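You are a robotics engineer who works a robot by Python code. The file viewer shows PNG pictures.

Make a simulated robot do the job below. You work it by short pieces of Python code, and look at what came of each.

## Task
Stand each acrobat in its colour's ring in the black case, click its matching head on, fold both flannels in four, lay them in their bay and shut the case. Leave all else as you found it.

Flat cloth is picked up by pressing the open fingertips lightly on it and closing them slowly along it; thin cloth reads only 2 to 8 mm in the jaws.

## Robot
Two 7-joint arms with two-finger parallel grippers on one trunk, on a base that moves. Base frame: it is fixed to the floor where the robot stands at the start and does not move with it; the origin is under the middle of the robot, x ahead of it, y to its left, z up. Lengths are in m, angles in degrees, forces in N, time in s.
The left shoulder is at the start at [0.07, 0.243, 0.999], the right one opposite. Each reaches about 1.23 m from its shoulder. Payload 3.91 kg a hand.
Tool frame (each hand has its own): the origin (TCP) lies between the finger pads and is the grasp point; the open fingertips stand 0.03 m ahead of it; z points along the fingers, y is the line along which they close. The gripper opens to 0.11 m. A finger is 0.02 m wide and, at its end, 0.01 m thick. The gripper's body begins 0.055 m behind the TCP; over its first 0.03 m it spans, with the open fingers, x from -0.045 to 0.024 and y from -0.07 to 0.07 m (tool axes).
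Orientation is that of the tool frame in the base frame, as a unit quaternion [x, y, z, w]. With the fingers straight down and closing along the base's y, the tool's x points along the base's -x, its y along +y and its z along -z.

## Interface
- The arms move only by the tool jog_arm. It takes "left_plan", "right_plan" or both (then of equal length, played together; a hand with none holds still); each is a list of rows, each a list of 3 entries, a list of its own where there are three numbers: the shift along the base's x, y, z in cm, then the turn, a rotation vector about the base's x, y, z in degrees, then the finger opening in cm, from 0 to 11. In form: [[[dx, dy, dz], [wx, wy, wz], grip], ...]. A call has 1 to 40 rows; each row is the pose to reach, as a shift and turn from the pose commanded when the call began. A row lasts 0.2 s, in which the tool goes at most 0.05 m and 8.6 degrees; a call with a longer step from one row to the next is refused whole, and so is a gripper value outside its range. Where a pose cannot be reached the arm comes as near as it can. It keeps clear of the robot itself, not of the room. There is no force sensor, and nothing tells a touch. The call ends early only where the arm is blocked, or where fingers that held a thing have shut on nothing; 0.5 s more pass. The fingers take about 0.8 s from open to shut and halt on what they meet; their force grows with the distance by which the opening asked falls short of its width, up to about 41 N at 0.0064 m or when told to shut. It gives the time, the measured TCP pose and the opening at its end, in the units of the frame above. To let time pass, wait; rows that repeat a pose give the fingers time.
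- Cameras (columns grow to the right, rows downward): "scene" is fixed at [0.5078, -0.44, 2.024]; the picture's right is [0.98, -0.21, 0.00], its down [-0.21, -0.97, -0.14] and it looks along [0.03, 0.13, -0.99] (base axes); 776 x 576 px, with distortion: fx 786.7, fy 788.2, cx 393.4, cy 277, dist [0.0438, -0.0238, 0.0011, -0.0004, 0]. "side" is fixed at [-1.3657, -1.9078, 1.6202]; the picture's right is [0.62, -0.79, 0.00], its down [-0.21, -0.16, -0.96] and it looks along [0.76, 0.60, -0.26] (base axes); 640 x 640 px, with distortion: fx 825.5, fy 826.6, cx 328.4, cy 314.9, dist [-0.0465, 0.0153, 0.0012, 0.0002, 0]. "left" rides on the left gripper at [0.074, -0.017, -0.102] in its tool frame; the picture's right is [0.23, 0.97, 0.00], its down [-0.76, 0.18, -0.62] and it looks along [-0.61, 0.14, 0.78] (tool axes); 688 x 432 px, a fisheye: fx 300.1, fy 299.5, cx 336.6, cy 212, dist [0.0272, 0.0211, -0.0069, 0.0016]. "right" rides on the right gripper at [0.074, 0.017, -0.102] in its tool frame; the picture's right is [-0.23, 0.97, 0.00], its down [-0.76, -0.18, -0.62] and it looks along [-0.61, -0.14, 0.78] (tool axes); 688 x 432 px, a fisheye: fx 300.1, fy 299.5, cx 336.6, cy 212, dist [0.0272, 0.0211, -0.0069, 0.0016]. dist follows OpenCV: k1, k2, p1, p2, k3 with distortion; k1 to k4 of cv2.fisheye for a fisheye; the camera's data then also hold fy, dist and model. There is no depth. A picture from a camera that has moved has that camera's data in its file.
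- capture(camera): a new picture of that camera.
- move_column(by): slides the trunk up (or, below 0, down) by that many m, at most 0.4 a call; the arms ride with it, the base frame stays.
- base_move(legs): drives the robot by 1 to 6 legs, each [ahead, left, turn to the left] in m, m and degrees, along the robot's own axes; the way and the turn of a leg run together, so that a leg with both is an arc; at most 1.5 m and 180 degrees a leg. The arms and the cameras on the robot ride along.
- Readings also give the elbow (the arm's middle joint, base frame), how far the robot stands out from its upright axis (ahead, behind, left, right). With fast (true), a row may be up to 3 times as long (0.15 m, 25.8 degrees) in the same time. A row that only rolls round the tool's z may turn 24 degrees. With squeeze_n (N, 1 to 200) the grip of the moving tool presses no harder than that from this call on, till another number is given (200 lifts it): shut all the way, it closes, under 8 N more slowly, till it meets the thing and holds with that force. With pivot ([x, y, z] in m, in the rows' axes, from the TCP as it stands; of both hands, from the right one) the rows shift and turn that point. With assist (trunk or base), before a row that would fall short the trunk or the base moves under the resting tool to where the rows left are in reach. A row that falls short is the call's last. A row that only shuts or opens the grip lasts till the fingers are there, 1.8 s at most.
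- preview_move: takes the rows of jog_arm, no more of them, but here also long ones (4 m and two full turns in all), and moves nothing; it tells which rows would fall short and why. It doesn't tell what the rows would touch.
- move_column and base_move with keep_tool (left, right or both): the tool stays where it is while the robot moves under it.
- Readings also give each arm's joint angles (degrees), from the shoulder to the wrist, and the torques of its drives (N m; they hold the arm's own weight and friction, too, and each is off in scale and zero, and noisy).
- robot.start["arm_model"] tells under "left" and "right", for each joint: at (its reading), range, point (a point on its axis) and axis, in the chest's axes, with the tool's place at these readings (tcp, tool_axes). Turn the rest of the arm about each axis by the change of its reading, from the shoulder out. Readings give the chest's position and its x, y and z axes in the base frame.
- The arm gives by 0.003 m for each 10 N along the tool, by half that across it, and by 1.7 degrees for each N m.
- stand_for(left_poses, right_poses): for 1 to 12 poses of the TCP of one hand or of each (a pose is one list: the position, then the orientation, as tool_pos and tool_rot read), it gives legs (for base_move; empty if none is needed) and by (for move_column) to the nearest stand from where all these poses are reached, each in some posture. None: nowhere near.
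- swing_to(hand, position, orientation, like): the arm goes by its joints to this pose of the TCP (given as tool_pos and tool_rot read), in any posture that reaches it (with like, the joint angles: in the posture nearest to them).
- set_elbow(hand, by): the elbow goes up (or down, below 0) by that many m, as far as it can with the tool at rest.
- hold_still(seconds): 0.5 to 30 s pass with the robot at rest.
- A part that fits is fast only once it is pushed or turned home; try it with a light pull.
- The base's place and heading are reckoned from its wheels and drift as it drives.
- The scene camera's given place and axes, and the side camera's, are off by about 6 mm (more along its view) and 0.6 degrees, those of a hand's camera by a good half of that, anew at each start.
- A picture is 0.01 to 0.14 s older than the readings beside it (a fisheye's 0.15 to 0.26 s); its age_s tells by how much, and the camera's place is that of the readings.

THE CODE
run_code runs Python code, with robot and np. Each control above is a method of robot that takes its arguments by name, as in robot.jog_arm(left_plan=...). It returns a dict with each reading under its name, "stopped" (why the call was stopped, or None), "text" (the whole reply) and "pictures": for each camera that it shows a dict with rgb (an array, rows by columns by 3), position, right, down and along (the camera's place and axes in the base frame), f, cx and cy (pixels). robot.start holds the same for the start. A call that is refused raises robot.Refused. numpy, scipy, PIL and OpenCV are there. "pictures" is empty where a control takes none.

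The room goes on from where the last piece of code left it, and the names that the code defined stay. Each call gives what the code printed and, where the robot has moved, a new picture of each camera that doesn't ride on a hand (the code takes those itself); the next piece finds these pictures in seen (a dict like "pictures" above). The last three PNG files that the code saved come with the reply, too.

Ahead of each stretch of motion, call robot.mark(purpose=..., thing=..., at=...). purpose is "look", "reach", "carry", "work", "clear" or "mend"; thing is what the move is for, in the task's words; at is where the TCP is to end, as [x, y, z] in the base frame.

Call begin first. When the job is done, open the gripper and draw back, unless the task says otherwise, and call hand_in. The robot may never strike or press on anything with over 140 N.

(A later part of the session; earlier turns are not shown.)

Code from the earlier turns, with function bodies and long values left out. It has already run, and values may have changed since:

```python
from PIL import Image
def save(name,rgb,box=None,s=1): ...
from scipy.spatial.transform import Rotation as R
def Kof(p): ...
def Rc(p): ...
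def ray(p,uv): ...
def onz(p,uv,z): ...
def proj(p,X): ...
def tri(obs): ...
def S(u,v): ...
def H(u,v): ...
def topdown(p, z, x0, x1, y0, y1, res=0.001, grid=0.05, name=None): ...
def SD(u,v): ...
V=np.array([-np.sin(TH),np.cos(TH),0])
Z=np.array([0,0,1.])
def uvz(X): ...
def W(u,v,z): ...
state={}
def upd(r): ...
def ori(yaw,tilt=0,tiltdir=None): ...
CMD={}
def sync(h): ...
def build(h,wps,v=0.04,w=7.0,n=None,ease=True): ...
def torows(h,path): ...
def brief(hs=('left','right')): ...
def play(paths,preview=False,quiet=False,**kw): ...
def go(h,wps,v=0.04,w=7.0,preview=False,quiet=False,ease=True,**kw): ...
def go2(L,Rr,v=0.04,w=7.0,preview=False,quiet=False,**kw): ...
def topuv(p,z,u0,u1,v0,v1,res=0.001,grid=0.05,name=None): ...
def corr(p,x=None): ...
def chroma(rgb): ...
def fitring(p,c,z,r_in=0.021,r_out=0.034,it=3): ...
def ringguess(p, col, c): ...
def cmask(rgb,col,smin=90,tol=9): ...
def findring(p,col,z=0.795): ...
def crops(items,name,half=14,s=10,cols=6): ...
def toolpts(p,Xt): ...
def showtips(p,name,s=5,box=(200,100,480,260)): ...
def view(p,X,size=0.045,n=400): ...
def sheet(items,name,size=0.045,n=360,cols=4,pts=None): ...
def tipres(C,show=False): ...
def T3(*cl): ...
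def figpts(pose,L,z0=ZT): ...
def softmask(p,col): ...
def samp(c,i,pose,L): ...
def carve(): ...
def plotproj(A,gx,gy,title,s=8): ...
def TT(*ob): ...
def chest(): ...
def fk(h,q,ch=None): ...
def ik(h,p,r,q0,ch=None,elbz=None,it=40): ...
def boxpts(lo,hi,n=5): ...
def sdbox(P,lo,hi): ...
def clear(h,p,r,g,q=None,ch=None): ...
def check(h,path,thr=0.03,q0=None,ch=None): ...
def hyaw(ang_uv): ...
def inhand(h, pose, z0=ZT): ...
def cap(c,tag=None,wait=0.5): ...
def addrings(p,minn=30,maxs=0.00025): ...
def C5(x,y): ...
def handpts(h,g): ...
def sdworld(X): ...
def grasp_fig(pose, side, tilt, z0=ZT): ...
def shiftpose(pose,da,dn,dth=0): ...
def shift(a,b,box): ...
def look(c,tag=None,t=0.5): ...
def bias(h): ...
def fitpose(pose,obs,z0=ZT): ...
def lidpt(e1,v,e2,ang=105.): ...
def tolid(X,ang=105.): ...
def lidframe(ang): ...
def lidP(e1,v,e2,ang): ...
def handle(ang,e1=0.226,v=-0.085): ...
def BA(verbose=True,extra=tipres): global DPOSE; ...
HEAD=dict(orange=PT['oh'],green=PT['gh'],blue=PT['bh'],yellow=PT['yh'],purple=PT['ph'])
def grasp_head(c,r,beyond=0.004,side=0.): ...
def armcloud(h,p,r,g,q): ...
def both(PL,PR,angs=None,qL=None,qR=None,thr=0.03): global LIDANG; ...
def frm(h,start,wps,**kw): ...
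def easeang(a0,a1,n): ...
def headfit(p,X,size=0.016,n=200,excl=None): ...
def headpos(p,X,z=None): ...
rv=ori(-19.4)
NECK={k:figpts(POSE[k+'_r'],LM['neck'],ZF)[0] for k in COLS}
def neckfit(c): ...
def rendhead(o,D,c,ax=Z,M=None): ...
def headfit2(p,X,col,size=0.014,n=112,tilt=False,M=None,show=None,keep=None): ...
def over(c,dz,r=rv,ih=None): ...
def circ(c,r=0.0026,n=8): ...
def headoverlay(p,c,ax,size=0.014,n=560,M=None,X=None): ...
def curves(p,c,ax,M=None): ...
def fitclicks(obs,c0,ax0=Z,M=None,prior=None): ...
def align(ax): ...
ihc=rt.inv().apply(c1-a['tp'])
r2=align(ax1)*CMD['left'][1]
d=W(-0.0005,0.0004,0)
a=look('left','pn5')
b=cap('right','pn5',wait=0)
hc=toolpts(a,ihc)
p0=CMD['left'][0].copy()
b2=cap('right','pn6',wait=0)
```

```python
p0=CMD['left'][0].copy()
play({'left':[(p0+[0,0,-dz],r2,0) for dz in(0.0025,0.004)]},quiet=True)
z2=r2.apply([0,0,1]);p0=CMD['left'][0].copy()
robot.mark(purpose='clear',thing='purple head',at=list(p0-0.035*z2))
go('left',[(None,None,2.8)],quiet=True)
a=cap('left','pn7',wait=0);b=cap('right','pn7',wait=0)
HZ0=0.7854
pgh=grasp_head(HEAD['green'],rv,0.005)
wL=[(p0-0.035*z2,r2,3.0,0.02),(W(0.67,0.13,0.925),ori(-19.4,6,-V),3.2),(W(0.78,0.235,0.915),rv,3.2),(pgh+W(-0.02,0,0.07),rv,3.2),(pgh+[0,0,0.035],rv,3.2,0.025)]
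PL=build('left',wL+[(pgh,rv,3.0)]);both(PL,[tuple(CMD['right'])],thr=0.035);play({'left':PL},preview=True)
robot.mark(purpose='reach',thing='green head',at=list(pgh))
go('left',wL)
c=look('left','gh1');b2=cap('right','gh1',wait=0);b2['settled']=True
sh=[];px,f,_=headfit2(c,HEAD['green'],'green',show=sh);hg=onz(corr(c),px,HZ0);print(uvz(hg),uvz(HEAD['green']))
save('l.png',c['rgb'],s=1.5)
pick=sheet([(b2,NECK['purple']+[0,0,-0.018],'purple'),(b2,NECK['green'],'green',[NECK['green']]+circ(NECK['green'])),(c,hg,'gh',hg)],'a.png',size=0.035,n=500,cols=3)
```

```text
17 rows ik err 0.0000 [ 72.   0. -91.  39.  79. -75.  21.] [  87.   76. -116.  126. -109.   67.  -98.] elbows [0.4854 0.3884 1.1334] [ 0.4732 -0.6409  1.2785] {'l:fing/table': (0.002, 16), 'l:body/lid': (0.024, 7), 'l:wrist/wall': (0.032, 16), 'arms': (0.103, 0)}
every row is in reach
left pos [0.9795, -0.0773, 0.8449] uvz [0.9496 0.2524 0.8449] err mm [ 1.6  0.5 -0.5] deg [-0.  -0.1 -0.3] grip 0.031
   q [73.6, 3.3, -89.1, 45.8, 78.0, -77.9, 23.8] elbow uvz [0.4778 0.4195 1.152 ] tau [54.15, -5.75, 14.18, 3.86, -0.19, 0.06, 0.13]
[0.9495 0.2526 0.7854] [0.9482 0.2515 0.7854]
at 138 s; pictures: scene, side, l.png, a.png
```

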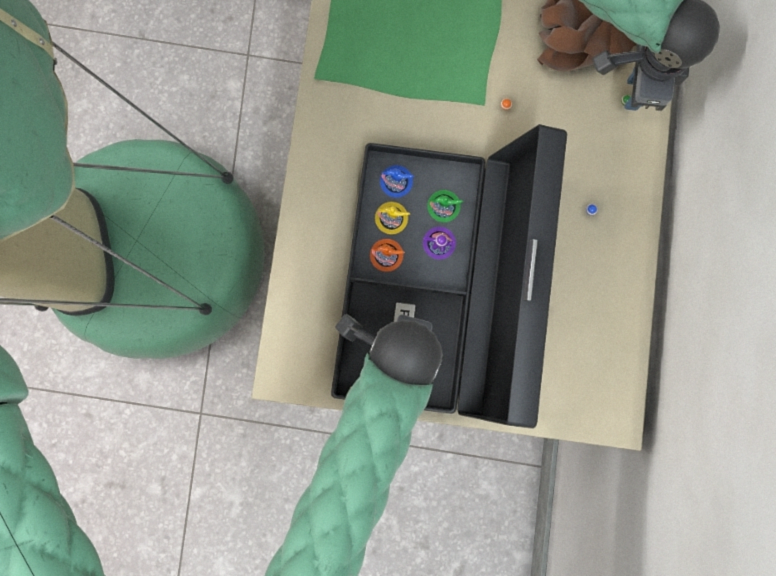

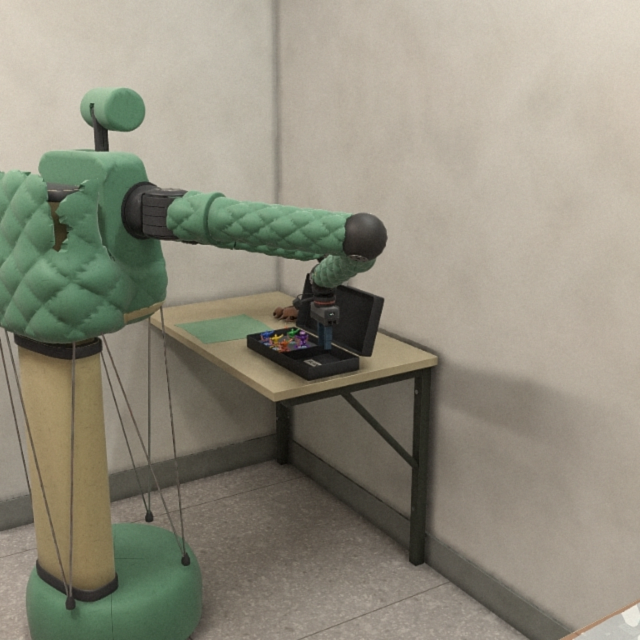

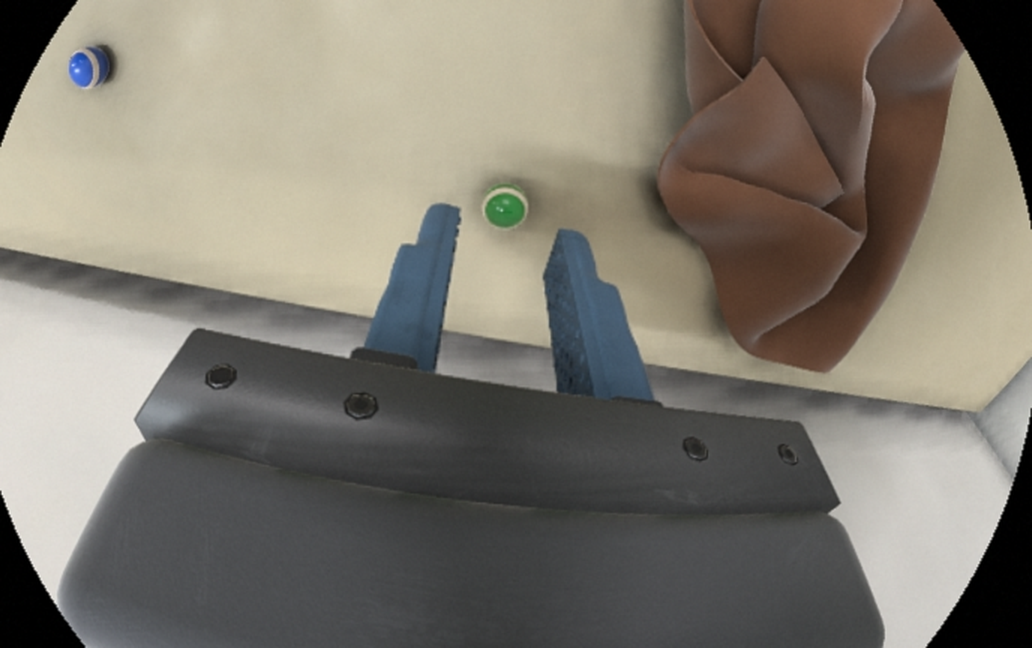

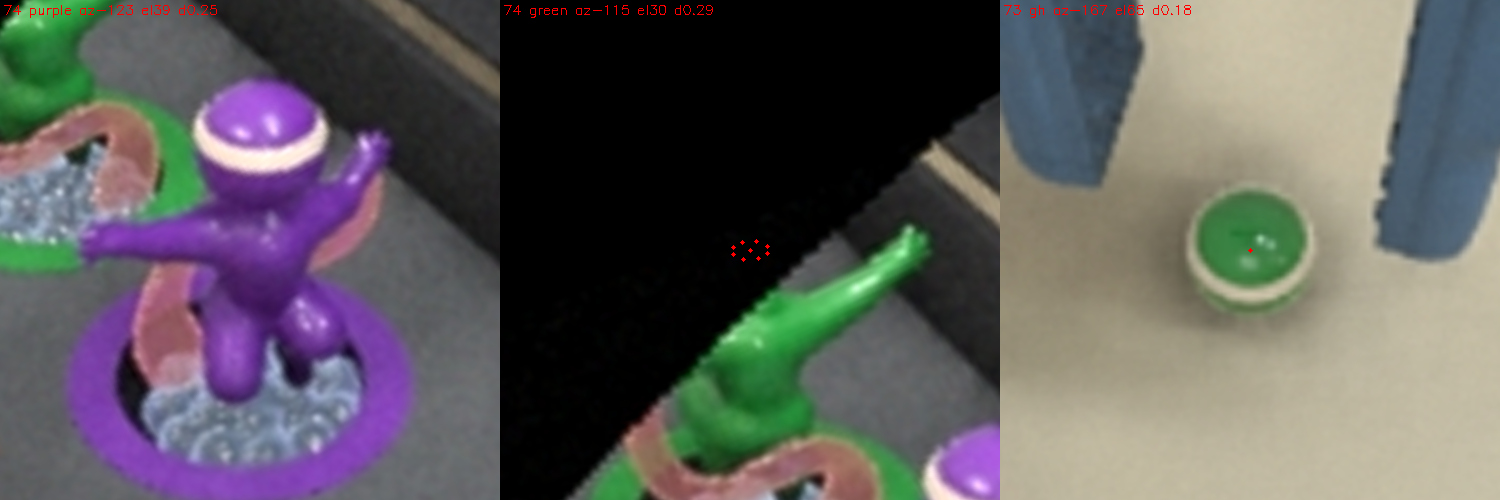

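```python
def takehead(h,c,r,beyond=0.005,side=0.):
    p=grasp_head(c,r,beyond,side);b_=bias(h);zt=r.apply([0,0,1])
    go(h,[(p-0.012*zt-b_,r,2.9,0.016),(p-b_,r,2.6,0.007)],quiet=True,ease=False)
    go(h,[(None,None,0)],squeeze_n=6)
    a=cap(h,'took',wait=0);a['settled']=True;return p,a
def inhandfit(a,ih,col,sh=None):
    X=toolpts(a,ih);px,f,_=headfit2(a,X,col,show=sh,keep=None);q=corr(a);rt=R.from_quat(a['tq'])
    return px
def headcheck(a0,a1,ih,col):
    X=[toolpts(x,ih) for x in(a0,a1)];px=[headfit2(x,Y,col)[0] for x,Y in zip((a0,a1),X)];print('head px at grasp/now',px[0],px[1])
    return px
pgh,a0=takehead('left',hg,rv)
px,_,_=headfit2(a0,hg,'green');IHH=R.from_quat(a0['tq']).inv().apply(onz(corr(a0),px,HZ0)-a0['tp']);print('in tool',IHH)
assert 0.015<state['left_grip_width']<0.019
IHH[1]=0.0002
wL=[(pgh+W(-0.008,0,0.05),rv,None,0.025),(W(0.78,0.23,0.91),rv,None),(W(0.675,0.16,0.92),rv,None),(over('green',0.045)+W(0,0.015,0),rv,None),(over('green',0.025),rv,None,0.02)]
both(build('left',wL),[tuple(CMD['right'])],thr=0.035)
robot.mark(purpose='carry',thing='green head',at=list(over('green',0.0)))
go('left',wL)
a=look('left','gn1');headcheck(a0,a,IHH,'green')
hc=toolpts(a,IHH);print(uvz(hc),uvz(NECK['green']))
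pick=sheet([(a,NECK['green']+[0,0,0.01],'green',[NECK['green'],hc]+circ(NECK['green']))],'a.png',size=0.02,n=800,cols=1)
Image.fromarray(np.hstack([headoverlay(x,toolpts(x,IHH),Z) for x in(a0,a)])).save('b.png')
```

```text
left pos [0.9783, -0.0771, 0.8109] uvz [0.9484 0.2522 0.8109] err mm [ 0.3 -0.2 -0.1] deg [ 0.1 -0.2 -0.4] grip 0.0166
   q [72.3, 2.0, -90.7, 42.7, 78.3, -75.5, 22.6] elbow uvz [0.4783 0.4059 1.138 ] tau [53.04, -6.0, 14.28, 3.25, 0.02, -0.04, 0.03]
in tool [-0.0006  0.0005  0.0255]
15 rows ik err 0.0001 [ 73.  11. -94.  97.  72. -85.  68.] [  87.   76. -116.  126. -109.   67.  -98.] elbows [0.4524 0.4842 1.1396] [ 0.4736 -0.6413  1.278 ] {'l:fing/table': (0.017, 0), 'l:body/lid': (0.023, 8), 'l:wrist/wall': (0.032, 0), 'arms': (0.137, 14)}
left pos [0.6486, -0.1874, 0.8946] uvz [0.674  0.0387 0.8946] err mm [0.7 0.1 0.4] deg [-0.1  0.  -0.2] grip 0.0166
   q [73.2, 11.3, -94.0, 97.6, 72.1, -84.8, 68.1] elbow uvz [0.4472 0.4883 1.145 ] tau [43.81, -6.08, 19.72, 6.67, -0.22, 0.06, 0.17]
head px at grasp/now [335.3795 167.1061] [335.3929 167.4655]
[0.6746 0.0385 0.8693] [0.674  0.0386 0.8437]
at 144 s; pictures: scene, side, a.png, b.png
```

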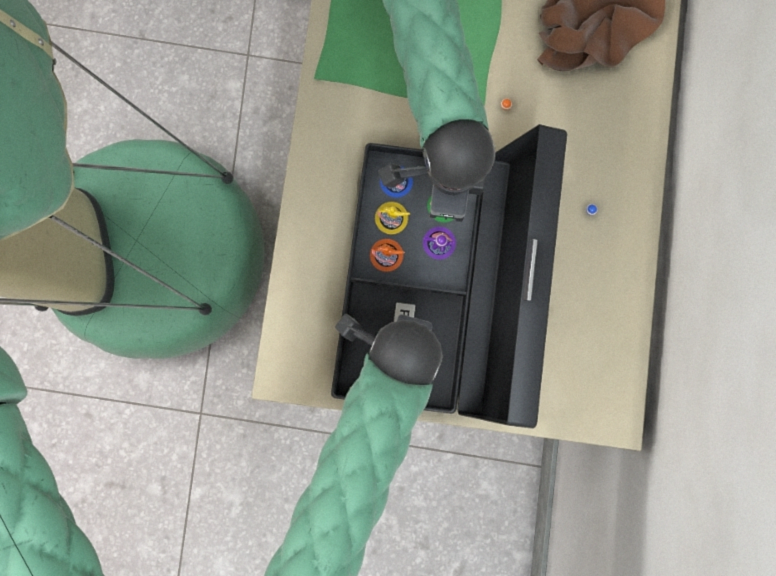

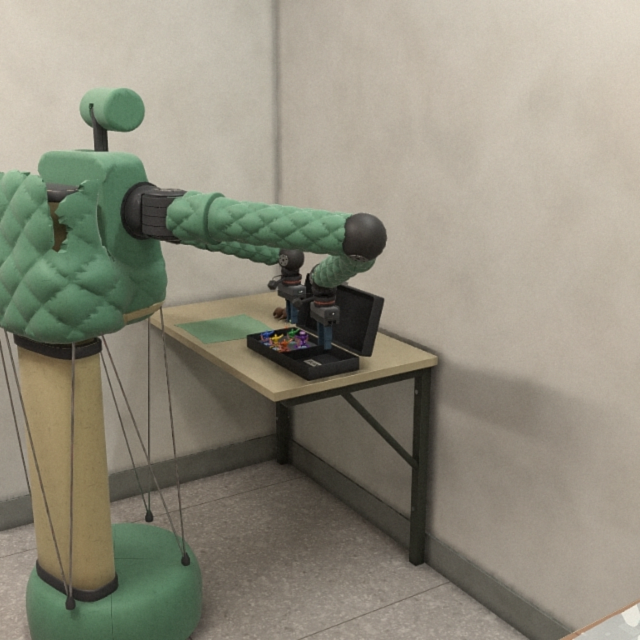

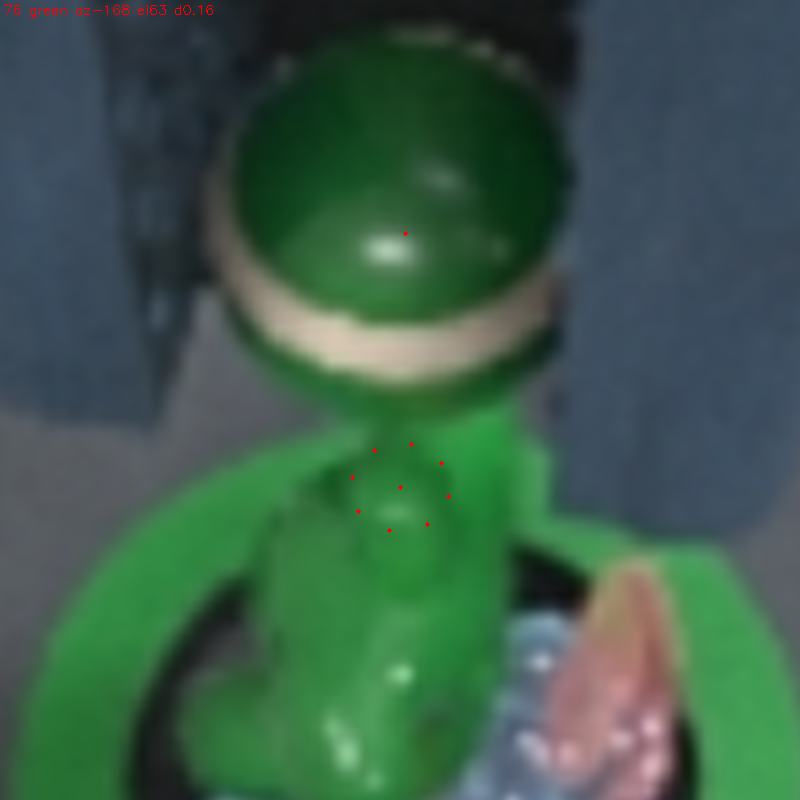

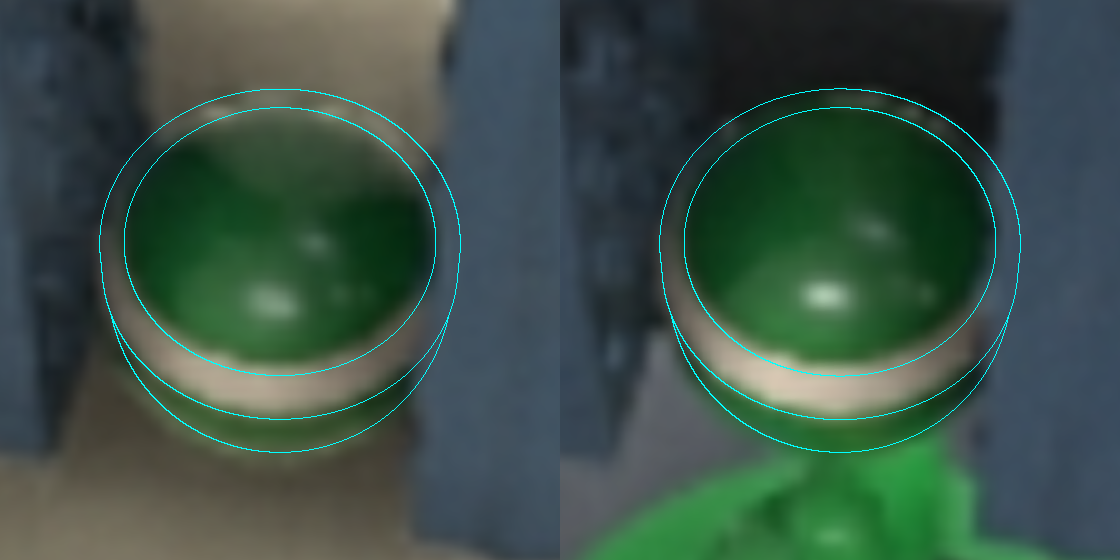

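```python
def clickon(h,col,ih,a0,corr_=np.zeros(3)):
    r=CMD[h][1];b_=bias(h)*[1,1,0]
    hc=toolpts(LOGL[h],ih);pxy=CMD[h][0]+(NECK[col]+corr_-hc)*[1,1,0]
    z0=CMD[h][0][2]-(hc[2]-NECK[col][2])     # commanded z at which the head's centre is level with the neck's top
    P_=lambda dz:(np.array([pxy[0],pxy[1],z0+dz]),r,0)
    robot.mark(purpose='work',thing=col+' head',at=list(P_(0)[0]))
    play({h:[P_(dz) for dz in(0.018,0.012,0.009,0.007,0.005,0.003)]},quiet=True)
    e0=bias(h);a=cap(h,'in',wait=0);px=[headfit2(x,toolpts(x,ih),col)[0] for x in(a0,a)]
    print('inserted: err',np.round(e0*1000,1),'head px',px)
    if e0[2]>0.0013 or np.linalg.norm(px[0]-px[1])>1.6: print('CHECK');return None
    play({h:[P_(dz) for dz in(0.001,-0.001,-0.003,-0.0042)]},quiet=True,squeeze_n=9)
    a1=look(h,'pressed');e1=bias(h);print('pressed: err',np.round(e1*1000,1),'head centre',uvz(toolpts(a1,ih)),'px',headfit2(a1,toolpts(a1,ih),col)[0],state[h+'_grip_width'])
    zc=state[h+'_tool_pos'][2]-e0[2]
    Q=lambda z:(np.array([pxy[0],pxy[1],z]),r,0)
    play({h:[Q(zc+dz) for dz in(0,0.0025,0.0045)]},quiet=True,squeeze_n=6)
    a2=look(h,'pulled');brief([h])
    ims=[]
    for x in(a1,a2):
        X=toolpts(x,ih)-[0,0,0.02];ims.append(view(x,X,0.035,700)[0])
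    Image.fromarray(np.hstack(ims)).save('a.png')
    return Q(zc+0.0003)
LOGL={'left':a}
down=clickon('left','green',IHH,a0,W(0.0003,0,0))
```

```text
inserted: err [ 0.7 -0.4  0.4] head px [array([335.3795, 167.1061]), array([335.5096, 167.347 ])]
pressed: err [ 1.  -0.4  3.5] head centre [0.6747 0.0385 0.8424] px [335.4813 168.0241] 0.0166
left pos [0.6479, -0.1873, 0.8721] uvz [0.6733 0.0385 0.8721] err mm [ 0.3 -0.   0.1] deg [-0.1 -0.1 -0.2] grip 0.0166
   q [71.7, 11.2, -94.6, 96.7, 70.6, -83.8, 67.6] elbow uvz [0.4438 0.486  1.131 ] tau [42.2, -6.16, 19.79, 5.93, -0.15, -0.01, 0.07]
at 149 s; pictures: scene, side, a.png
```

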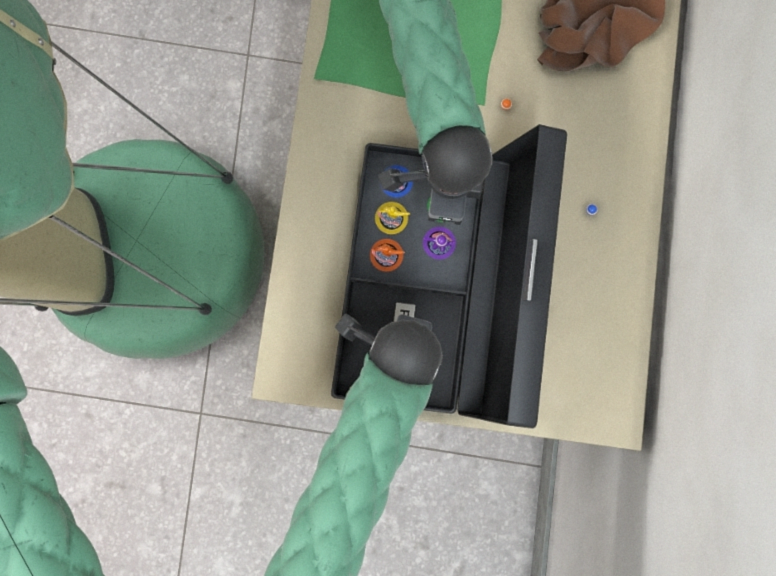

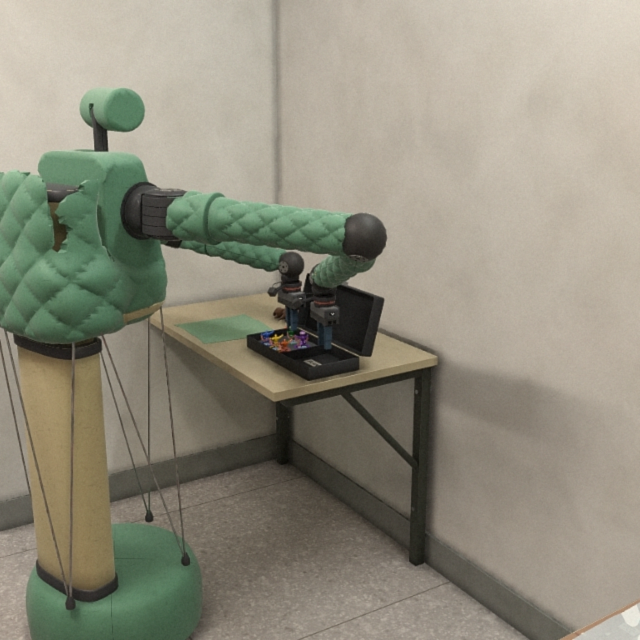

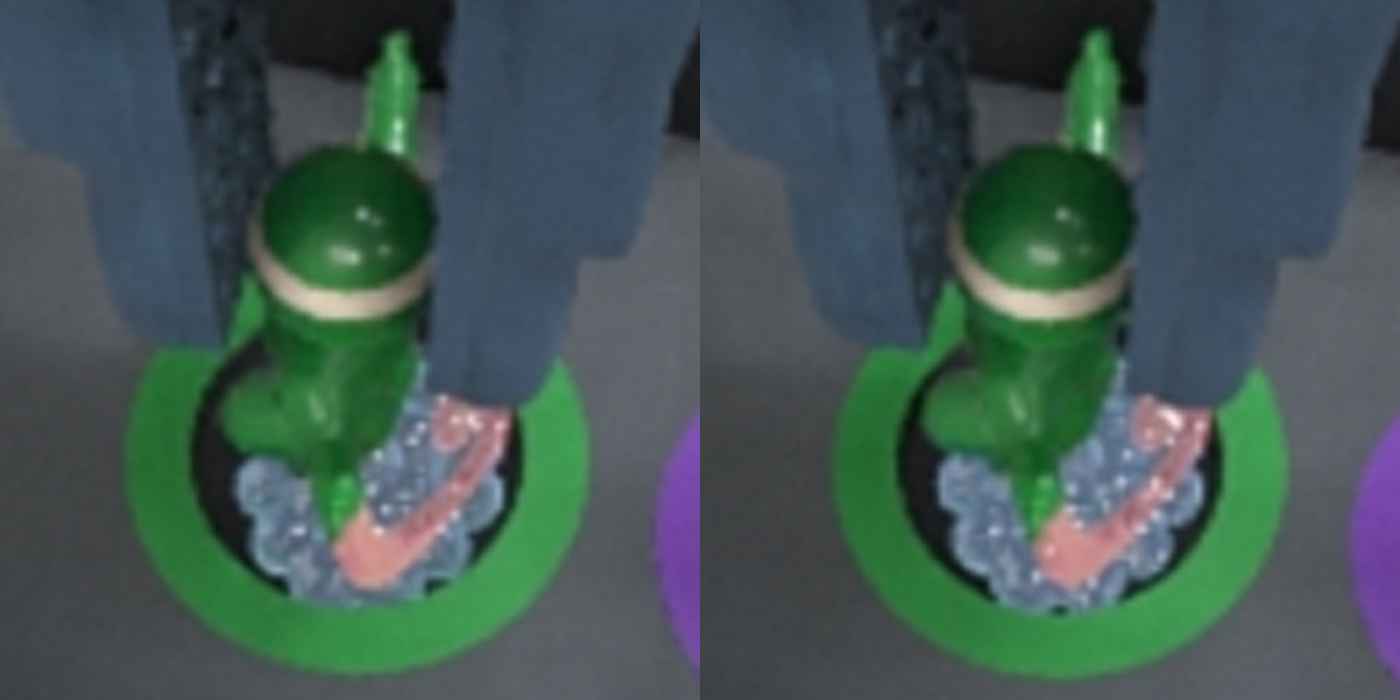

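```python
def letgo(h,col,down):
    p,r,_=down;mid=(CMD[h][0]+p)/2
    play({h:[(mid,r,0),down]},quiet=True)
    robot.mark(purpose='clear',thing=col+' head',at=list(p-0.035*r.apply([0,0,1])))
    go(h,[(None,None,2.8)],quiet=True)
    return p-0.035*r.apply([0,0,1])
up=letgo('left','green',down)
poh=grasp_head(HEAD['orange'],rv,0.005)
wL=[(up,rv,3.0,0.02),(W(0.685,0.15,0.915),rv,3.2),(poh+W(-0.008,-0.003,0.07),rv,3.2),(poh+[0,0,0.035],rv,3.2,0.025)]
both(build('left',wL+[(poh,rv,3.0)]),[tuple(CMD['right'])],thr=0.035)
robot.mark(purpose='reach',thing='orange head',at=list(poh))
go('left',wL)
c=look('left','oh1')
px,f,_=headfit2(c,HEAD['orange'],'orange');ho=onz(corr(c),px,HZ0);print(uvz(ho),uvz(HEAD['orange']))
assert np.linalg.norm(ho-HEAD['orange'])<0.002
poh,a0=takehead('left',ho,rv)
px,_,_=headfit2(a0,ho,'orange');IHH=R.from_quat(a0['tq']).inv().apply(onz(corr(a0),px,HZ0)-a0['tp']);print('in tool',IHH)
assert 0.015<state['left_grip_width']<0.019
IHH[1]=0.0002
wL=[(poh+W(-0.004,0,0.05),rv,None,0.025),(W(0.69,0.18,0.915),rv,None),(W(0.61,0.04,0.925),rv,None),(over('orange',0.047)+W(0,0.012,0),rv,None),(over('orange',0.025),rv,None,0.02)]
both(build('left',wL),[tuple(CMD['right'])],thr=0.035)
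robot.mark(purpose='carry',thing='orange head',at=list(over('orange',0.0)))
go('left',wL)
a=look('left','on1');b=cap('right','on1',wait=0);headcheck(a0,a,IHH,'orange');LOGL['left']=a
hc=toolpts(a,IHH);print(uvz(hc),uvz(NECK['orange']))
pick=sheet([(x,NECK['orange']+[0,0,0.01],'orange',[NECK['orange'],hc]+circ(NECK['orange'])) for x in(a,b)],'a.png',size=0.022,n=750,cols=2)
Image.fromarray(np.hstack([headoverlay(x,toolpts(x,IHH),Z) for x in(a0,a)])).save('b.png')
```

```text
11 rows ik err 0.0001 [ 70.  20. -94.  84.  72. -77.  47.] [  87.   76. -116.  126. -109.   67.  -98.] elbows [0.4018 0.5534 1.1226] [ 0.4732 -0.6411  1.2782] {'l:fing/table': (0.002, 10), 'l:body/lid': (0.024, 5), 'arms': (0.137, 1)}
left pos [0.7865, -0.0422, 0.846] uvz [0.7559 0.2214 0.846 ] err mm [0.3 0.3 0.5] deg [-0.1  0.2 -0.2] grip 0.0306
   q [72.2, 21.1, -93.2, 87.3, 73.4, -79.5, 48.5] elbow uvz [0.3966 0.5659 1.142 ] tau [47.12, -2.51, 19.32, 5.75, -0.1, 0.02, 0.17]
[0.7558 0.2213 0.7854] [0.7557 0.221  0.7855]
left pos [0.7867, -0.042, 0.8106] uvz [0.756  0.2217 0.8106] err mm [ 0.7 -0.1  0.2] deg [ 0.1 -0.  -0.2] grip 0.017
   q [70.5, 20.3, -94.5, 85.1, 71.9, -77.3, 48.0] elbow uvz [0.3961 0.5583 1.127 ] tau [47.04, -2.44, 19.05, 6.21, -0.05, 0.0, 0.23]
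in tool [-0.001   0.0006  0.0252]
13 rows ik err 0.0001 [ 71.   5. -96. 102.  70. -87.  79.] [  87.   76. -116.  126. -109.   67.  -98.] elbows [0.4674 0.4326 1.1207] [ 0.4724 -0.6406  1.2785] {'l:fing/table': (0.015, 0), 'l:body/lid': (0.027, 3), 'arms': (0.046, 12)}
left pos [0.5441, -0.2452, 0.8944] uvz [ 0.5947 -0.0505  0.8944] err mm [ 0.7 -0.4  0.5] deg [-0.2  0.2 -0.2] grip 0.017
   q [71.2, 5.5, -95.5, 103.5, 69.8, -87.2, 79.8] elbow uvz [0.4633 0.4367 1.125 ] tau [39.64, -8.53, 19.26, 7.44, -0.17, 0.05, 0.23]
head px at grasp/now [335.4429 168.0446] [335.3868 167.9402]
[ 0.5956 -0.0506  0.8693] [ 0.5948 -0.0502  0.8437]
at 160 s; pictures: scene, side, a.png, b.png
```

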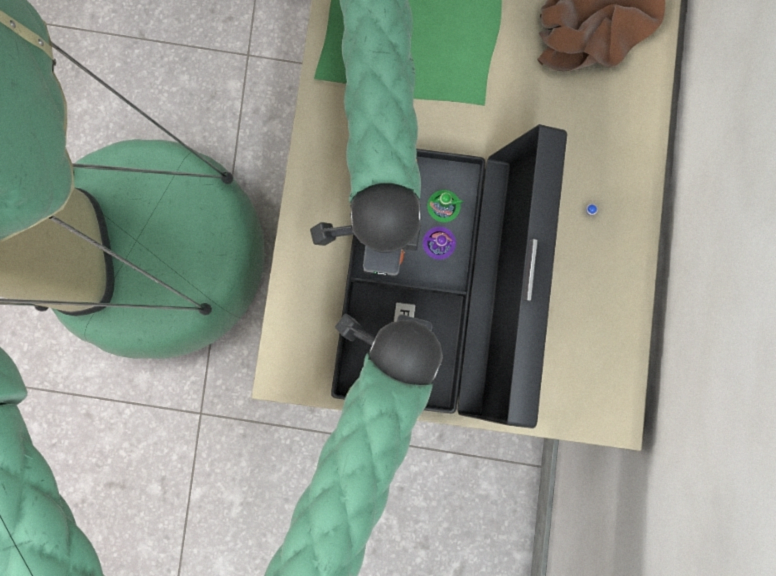

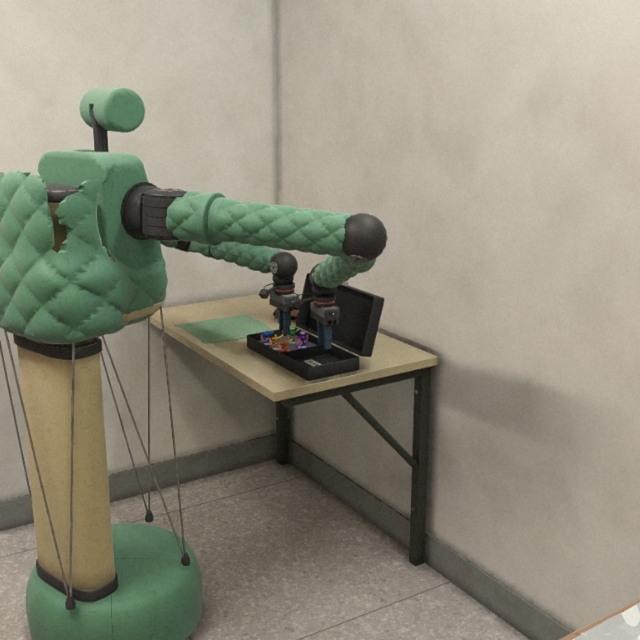

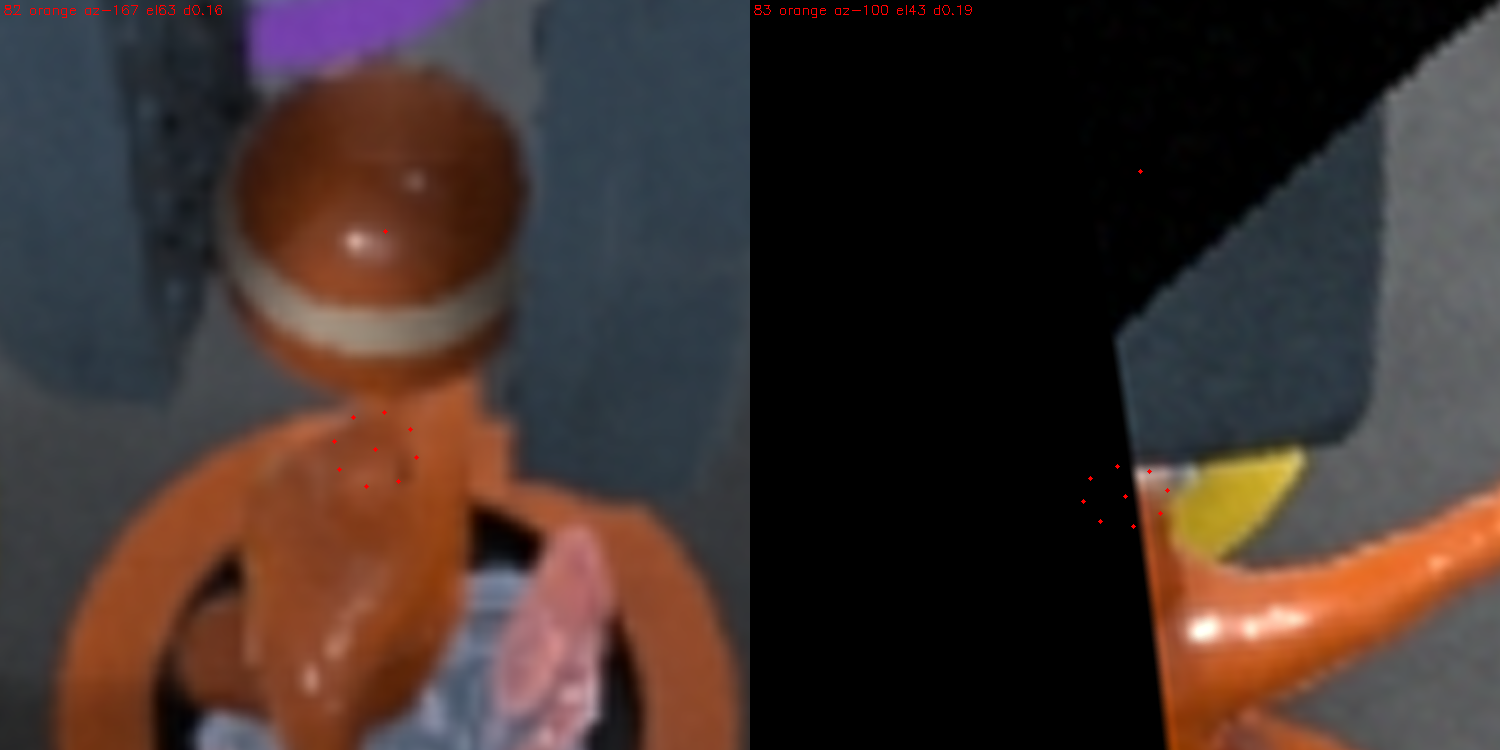

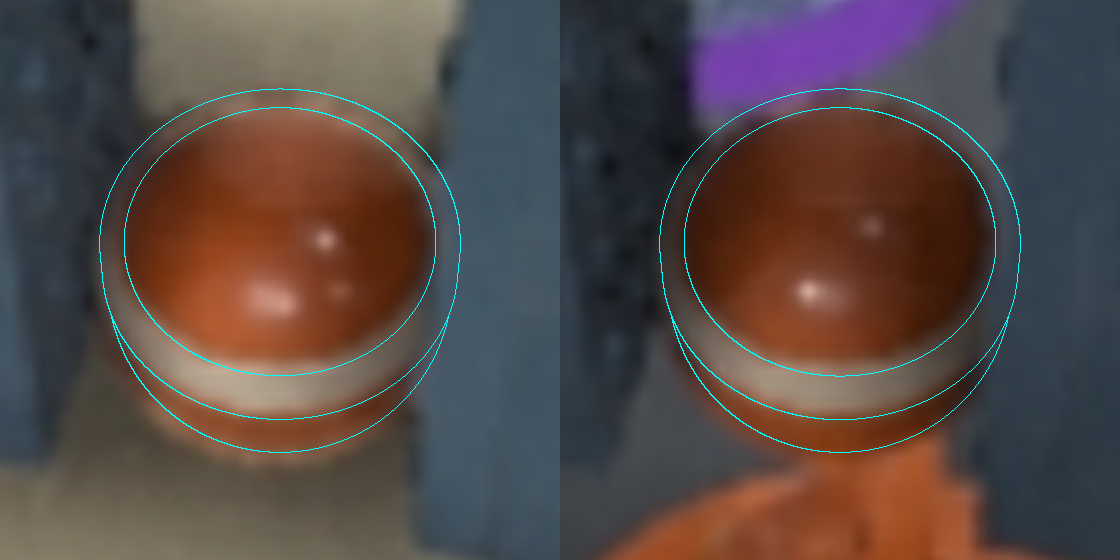

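```python
down=clickon('left','orange',IHH,a0,W(0.0003,0,0))
```

```text
inserted: err [0.6 0.3 0.2] head px [array([335.4429, 168.0446]), array([335.7939, 167.9153])]
pressed: err [ 0.9 -0.1  3.5] head centre [ 0.5951 -0.0498  0.8422] px [335.3963 167.9406] 0.017
left pos [0.5442, -0.2444, 0.8714] uvz [ 0.5945 -0.0498  0.8714] err mm [ 1.2 -0.1 -0.5] deg [-0.2  0.2 -0.2] grip 0.017
   q [69.8, 5.6, -96.4, 102.4, 68.1, -86.1, 79.1] elbow uvz [0.4585 0.435  1.112 ] tau [39.17, -8.31, 19.4, 7.02, -0.12, -0.04, 0.16]
at 165 s; pictures: scene, side, a.png
```

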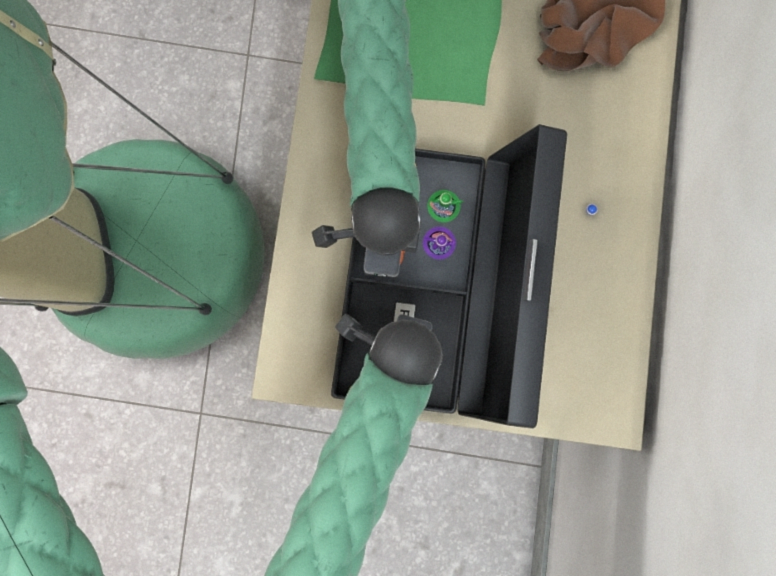

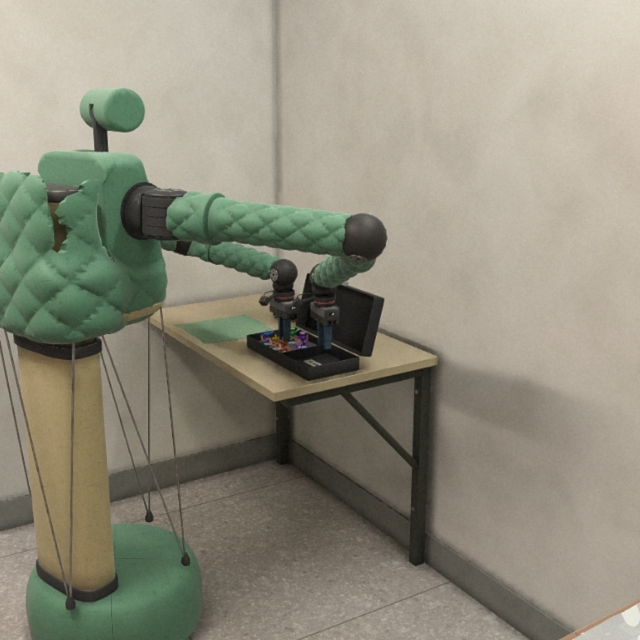

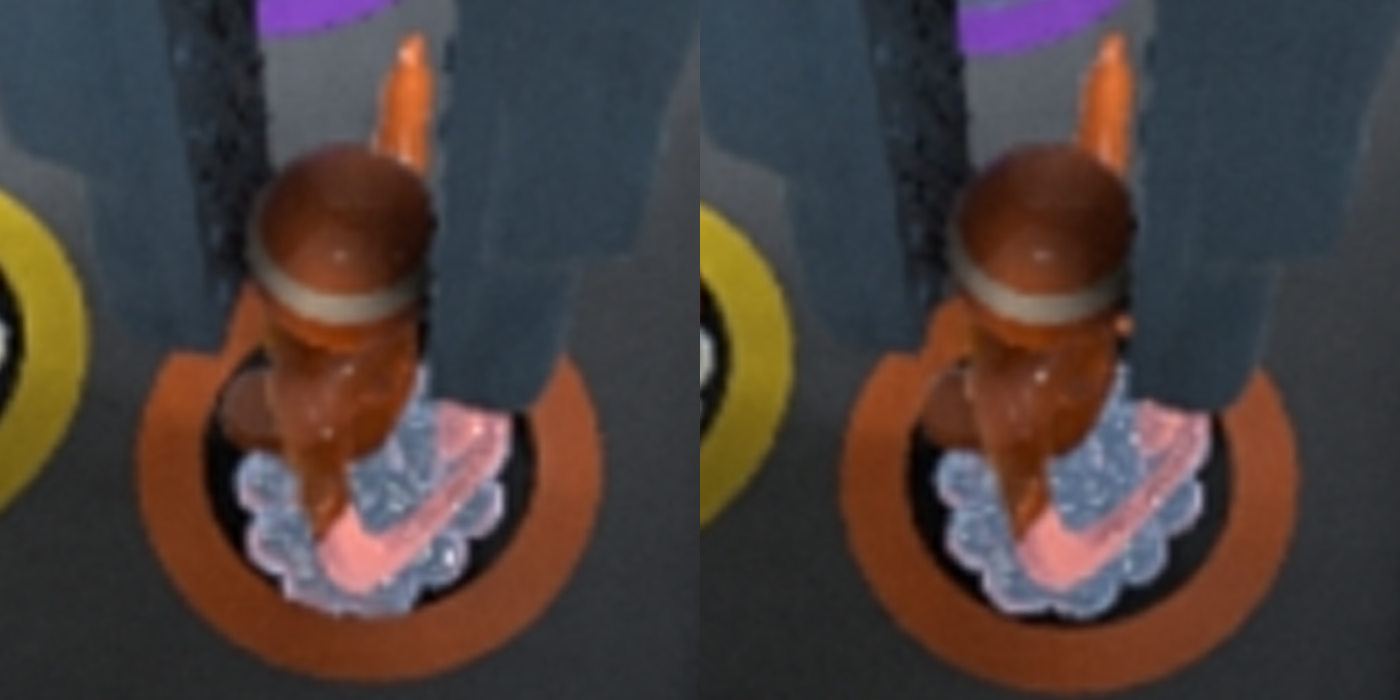

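```python
up=letgo('left','orange',down)
pwL=W(0.60,0.225,0.95)
wL=[(up,rv,3.0,0.02),(W(0.595,0.05,0.935),rv,3.2),(pwL,ori(-15),3.5)]
rb=ori(-109.4,8);pbh=grasp_head(HEAD['blue'],rb,0.0045);zb=rb.apply([0,0,1])
wR=[(W(0.645,-0.21,0.96),ori(-35),3.2,0.02),(W(0.70,-0.14,1.075),ori(-60),3.2),(W(0.83,-0.02,1.085),ori(-95,4),3.2),(W(0.915,0.075,0.99),rb,3.2),(pbh-0.035*zb,rb,3.2,0.035)]
PR=build('right',wR+[(pbh,rb,3)]);PL=build('left',wL)
qL,qR=both(PL,PR,thr=0.04)
for ez in(1.15,1.2,1.25):
    q,e=ik('right',pbh,rb,qR,elbz=ez,it=100);print(ez,np.round(q),round(e,4),uvz(fk('right',q)[2][3]),{k:round(v,3) for k,v in clear('right',pbh,rb,3,q).items() if v<0.06})
for yaw,t in[(-199.4,18),(-199.4,22),(-170,20),(-150,22),(-235,22)]:
    ry=ori(yaw,t);py=grasp_head(HEAD['yellow'],ry,0.0035,-0.002)
    for ez in(1.22,1.3):
        q,e=ik('right',py,ry,[83,58,-110,85,-86,53,-24-(yaw+133)],elbz=ez,it=100);print(yaw,t,ez,np.round(q),round(e,4),{k:round(v,3) for k,v in clear('right',py,ry,3,q).items() if v<0.045})
```

```text
23 rows ik err 0.0001 [ 76.  33. -92. 114.  75. -86.  67.] [  81.   32. -110.   75.  -95.   72.  -25.] elbows [0.3377 0.649  1.1853] [ 0.6784 -0.2932  1.2147] {'l:fing/case': (0.038, 0), 'r:fing/lid': (0.027, 10), 'r:fing/table': (0.001, 22), 'r:body/lid': (0.034, 19), 'r:wrist/lid': (0.033, 22), 'r:forearm/lid': (0.013, 22), 'arms': (0.045, 1)}
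1.15 [  71.   34.  -93.   75. -106.   80.  -26.] 0.0 [ 0.66  -0.312  1.15 ] {'fing/table': 0.001, 'body/lid': 0.048, 'flange/lid': 0.056, 'wrist/lid': 0.033, 'forearm/lid': -0.01}
1.2 [  79.   33. -106.   75.  -97.   74.  -25.] 0.0 [ 0.6748 -0.2989  1.2   ] {'fing/table': 0.001, 'body/lid': 0.048, 'flange/lid': 0.056, 'wrist/lid': 0.033, 'forearm/lid': 0.009}
1.25 [  86.   30. -119.   75.  -89.   67.  -25.] 0.0 [ 0.6856 -0.2758  1.25  ] {'fing/table': 0.001, 'body/lid': 0.048, 'flange/lid': 0.056, 'wrist/lid': 0.033, 'forearm/lid': 0.024}
-199.4 18 1.22 [  79.   49. -108.   83.  -79.   74.   49.] 0.0 {'fing/table': 0.002, 'body/lid': 0.039, 'cam/wall': 0.038, 'wrist/lid': 0.038, 'forearm/lid': 0.01}
-199.4 18 1.3 [  93.   44. -132.   83.  -65.   63.   45.] 0.0 {'fing/table': 0.002, 'body/lid': 0.039, 'cam/wall': 0.038, 'wrist/lid': 0.038, 'forearm/lid': 0.025}
-199.4 22 1.22 [  80.   48. -109.   80.  -75.   77.   47.] 0.0 {'fing/table': 0.001, 'cam/wall': 0.029, 'forearm/lid': 0.014}
-199.4 22 1.3 [  93.   42. -133.   80.  -59.   66.   42.] 0.0 {'fing/table': 0.001, 'cam/wall': 0.029, 'forearm/lid': 0.031}
-170 20 1.22 [  80.   46. -109.   82.  -84.   81.   25.] 0.0 {'fing/table': 0.001, 'body/lid': 0.017, 'cam/wall': 0.035, 'flange/lid': 0.045, 'wrist/lid': 0.036, 'forearm/lid': 0.009}
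-170 20 1.3 [  93.   41. -132.   82.  -71.   69.   22.] 0.0 {'fing/table': 0.001, 'body/lid': 0.017, 'cam/wall': 0.035, 'flange/lid': 0.045, 'wrist/lid': 0.036, 'forearm/lid': 0.023}
-150 22 1.22 [  80.   45. -110.   83.  -90.   84.    9.] 0.0 {'fing/table': 0.001, 'body/lid': 0.007, 'flange/lid': 0.038, 'wrist/lid': 0.025, 'forearm/lid': 0.003}
-150 22 1.3 [  93.   39. -132.   83.  -77.   72.    8.] 0.0 {'fing/table': 0.001, 'body/lid': 0.007, 'flange/lid': 0.038, 'wrist/lid': 0.025, 'forearm/lid': 0.016}
-235 22 1.22 [  79.   53. -108.   83.  -70.   66.   77.] 0.0 {'fing/table': 0.001, 'body/lid': 0.015, 'wrist/lid': 0.038, 'forearm/lid': 0.005}
-235 22 1.3 [  94.   47. -133.   83.  -54.   55.   70.] 0.0001 {'fing/table': 0.001, 'body/lid': 0.015, 'wrist/lid': 0.038, 'forearm/lid': 0.02}
at 167 s; pictures: scene, side
```

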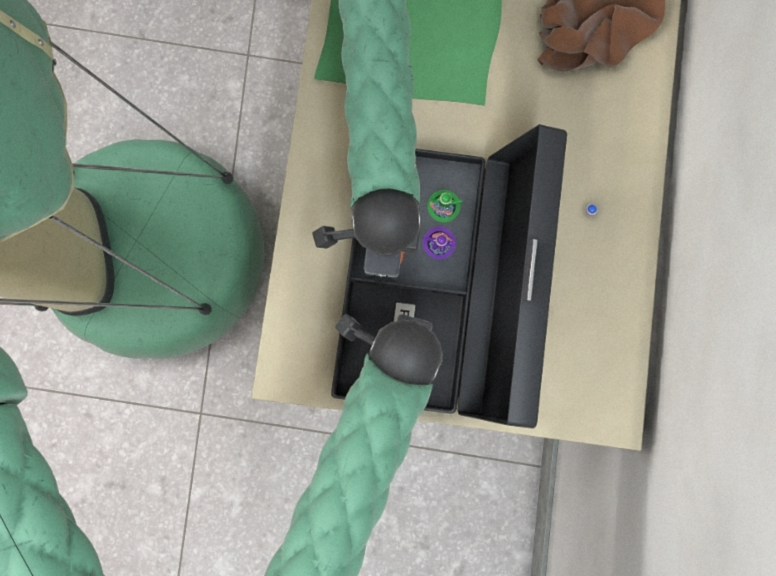

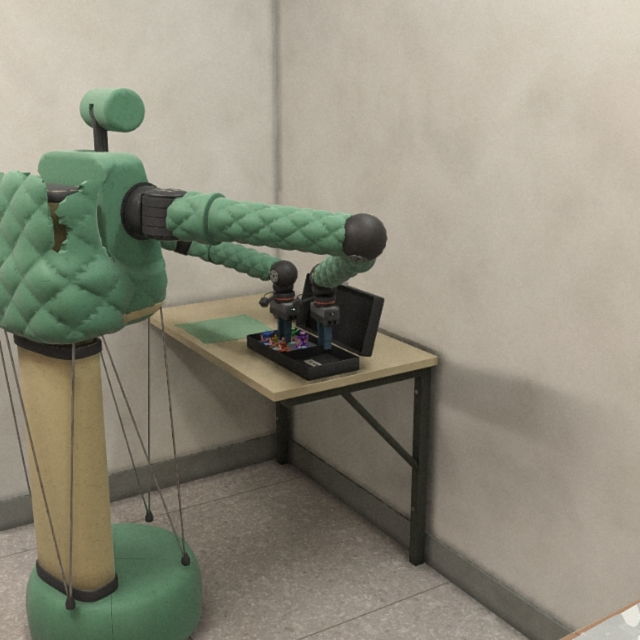

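```python
robot.mark(purpose='clear',thing='orange head',at=list(CMD['left'][0]+[0,0,0.1]))
r=upd(robot.move_column(by=0.1));print(r['stopped'])
for h in('left','right'): sync(h)
brief()
wL=[(W(0.598,0.10,0.97),rv,3.2),(W(0.60,0.21,0.95),ori(-15),3.5)]
rb=ori(-109.4,0);pbh=grasp_head(HEAD['blue'],rb,0.005);zb=rb.apply([0,0,1])
wR=[(W(0.69,-0.15,1.075),ori(-50),3.2,0.03),(W(0.83,-0.02,1.09),ori(-90),3.2),(W(0.915,0.066,0.99),rb,3.2),(pbh-0.035*zb,rb,3.2,0.035)]
PR=build('right',wR+[(pbh,rb,3)]);PL=build('left',wL)
qL,qR=both(PL,PR,thr=0.04)
play({'left':PL,'right':PR},preview=True)
```

```text
None
left pos [0.5443, -0.2446, 0.9669] uvz [ 0.5946 -0.0499  0.9669] err mm [0. 0. 0.] deg [0. 0. 0.] grip 0.0278
   q [70.0, 5.5, -97.0, 102.3, 68.3, -85.6, 79.2] elbow uvz [0.4585 0.435  1.213 ] tau [39.74, -7.53, 19.02, 7.59, 0.0, -0.07, 0.21]
right pos [0.5331, -0.4159, 0.9842] uvz [ 0.641  -0.2152  0.9842] err mm [0. 0. 0.] deg [0. 0. 0.] grip 0.0354
   q [88.6, 76.6, -117.4, 127.1, -109.3, 67.5, -97.7] elbow uvz [ 0.4669 -0.6424  1.382 ] tau [18.0, -0.35, 12.93, 4.08, -0.06, -0.03, 0.06]
20 rows ik err 0.0002 [ 71.  30. -97. 109.  69. -80.  67.] [  74.   31. -109.   69.  -94.   60.  -29.] elbows [0.3441 0.6283 1.241 ] [ 0.6666 -0.2908  1.2555] {'r:fing/lid': (0.031, 7), 'r:fing/table': (0.002, 19), 'r:body/lid': (0.033, 16), 'r:wrist/lid': (0.033, 19), 'r:forearm/lid': (0.021, 19), 'arms': (0.058, 0)}
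every row is in reach
at 168 s; pictures: scene, side
```

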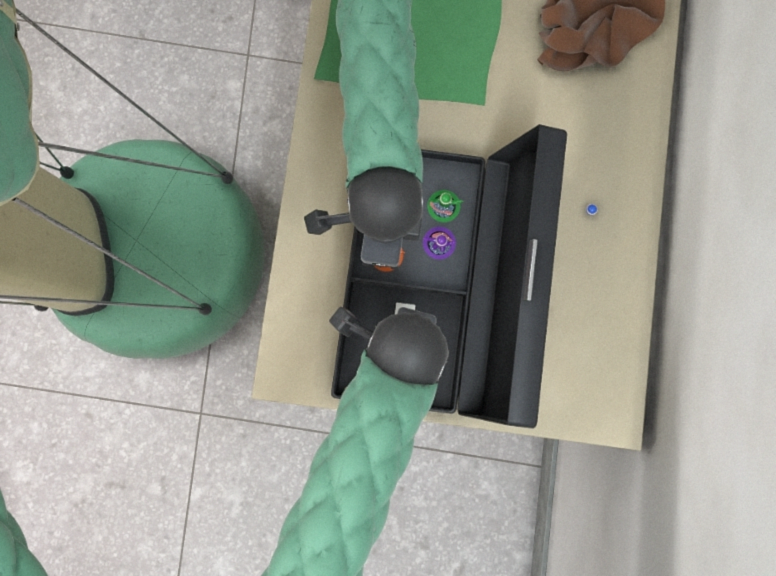

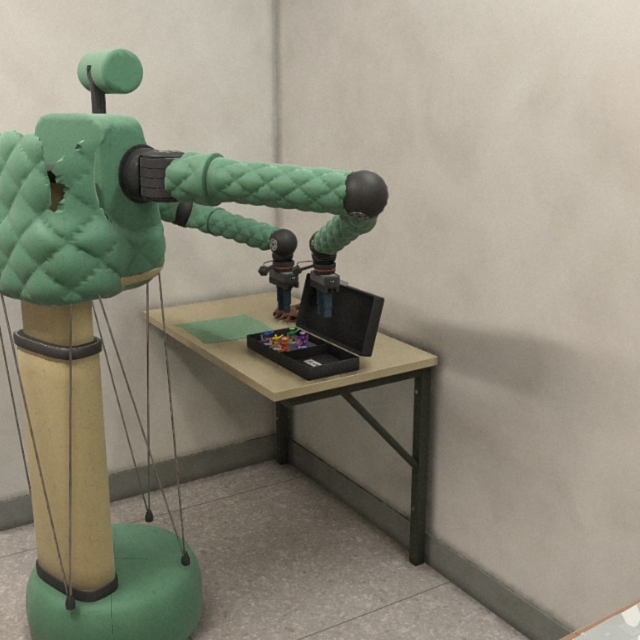

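```python
PR=build('right',wR);PL=build('left',wL)
robot.mark(purpose='reach',thing='blue head',at=list(pbh))
play({'left':PL,'right':PR})
c=look('right','bh1');l=cap('left','wait2',wait=0);l['settled']=True
px,f,_=headfit2(c,HEAD['blue'],'blue');hb=onz(corr(c),px,HZ0);print(uvz(hb),uvz(HEAD['blue']))
q=np.array(state['right_joint angles']);q2,_=ik('right',pbh,rb,q);print({k:round(v,3) for k,v in clear('right',pbh,rb,3,q2).items() if v<0.05})
save('r.png',c['rgb'],s=1.5);save('l.png',l['rgb'],s=1.5)
```

```text
left pos [0.6354, -0.0013, 0.9504] uvz [0.5998 0.2098 0.9504] err mm [-0.3 -0.1  0.4] deg [ 0.1 -0.2 -0.2] grip 0.0339
   q [71.4, 30.1, -97.4, 110.5, 68.0, -80.3, 68.1] elbow uvz [0.3389 0.6303 1.244 ] tau [39.67, -1.24, 18.42, 6.71, -0.1, 0.03, 0.07]
right pos [0.8795, -0.2415, 0.8458] uvz [0.9098 0.0643 0.8458] err mm [-0.2 -0.3  0.5] deg [-0.1  0.2 -0.2] grip 0.0323
   q [76.5, 33.8, -108.5, 74.1, -95.0, 61.9, -26.9] elbow uvz [ 0.664  -0.3111  1.283 ] tau [36.59, 2.64, 13.03, 0.01, -0.22, -0.23, 0.15]
[0.9107 0.0634 0.7854] [0.9099 0.0647 0.7853]
{'fing/table': 0.002, 'body/lid': 0.05, 'wrist/lid': 0.033, 'forearm/lid': 0.021}
at 173 s; pictures: scene, side, r.png, l.png
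```

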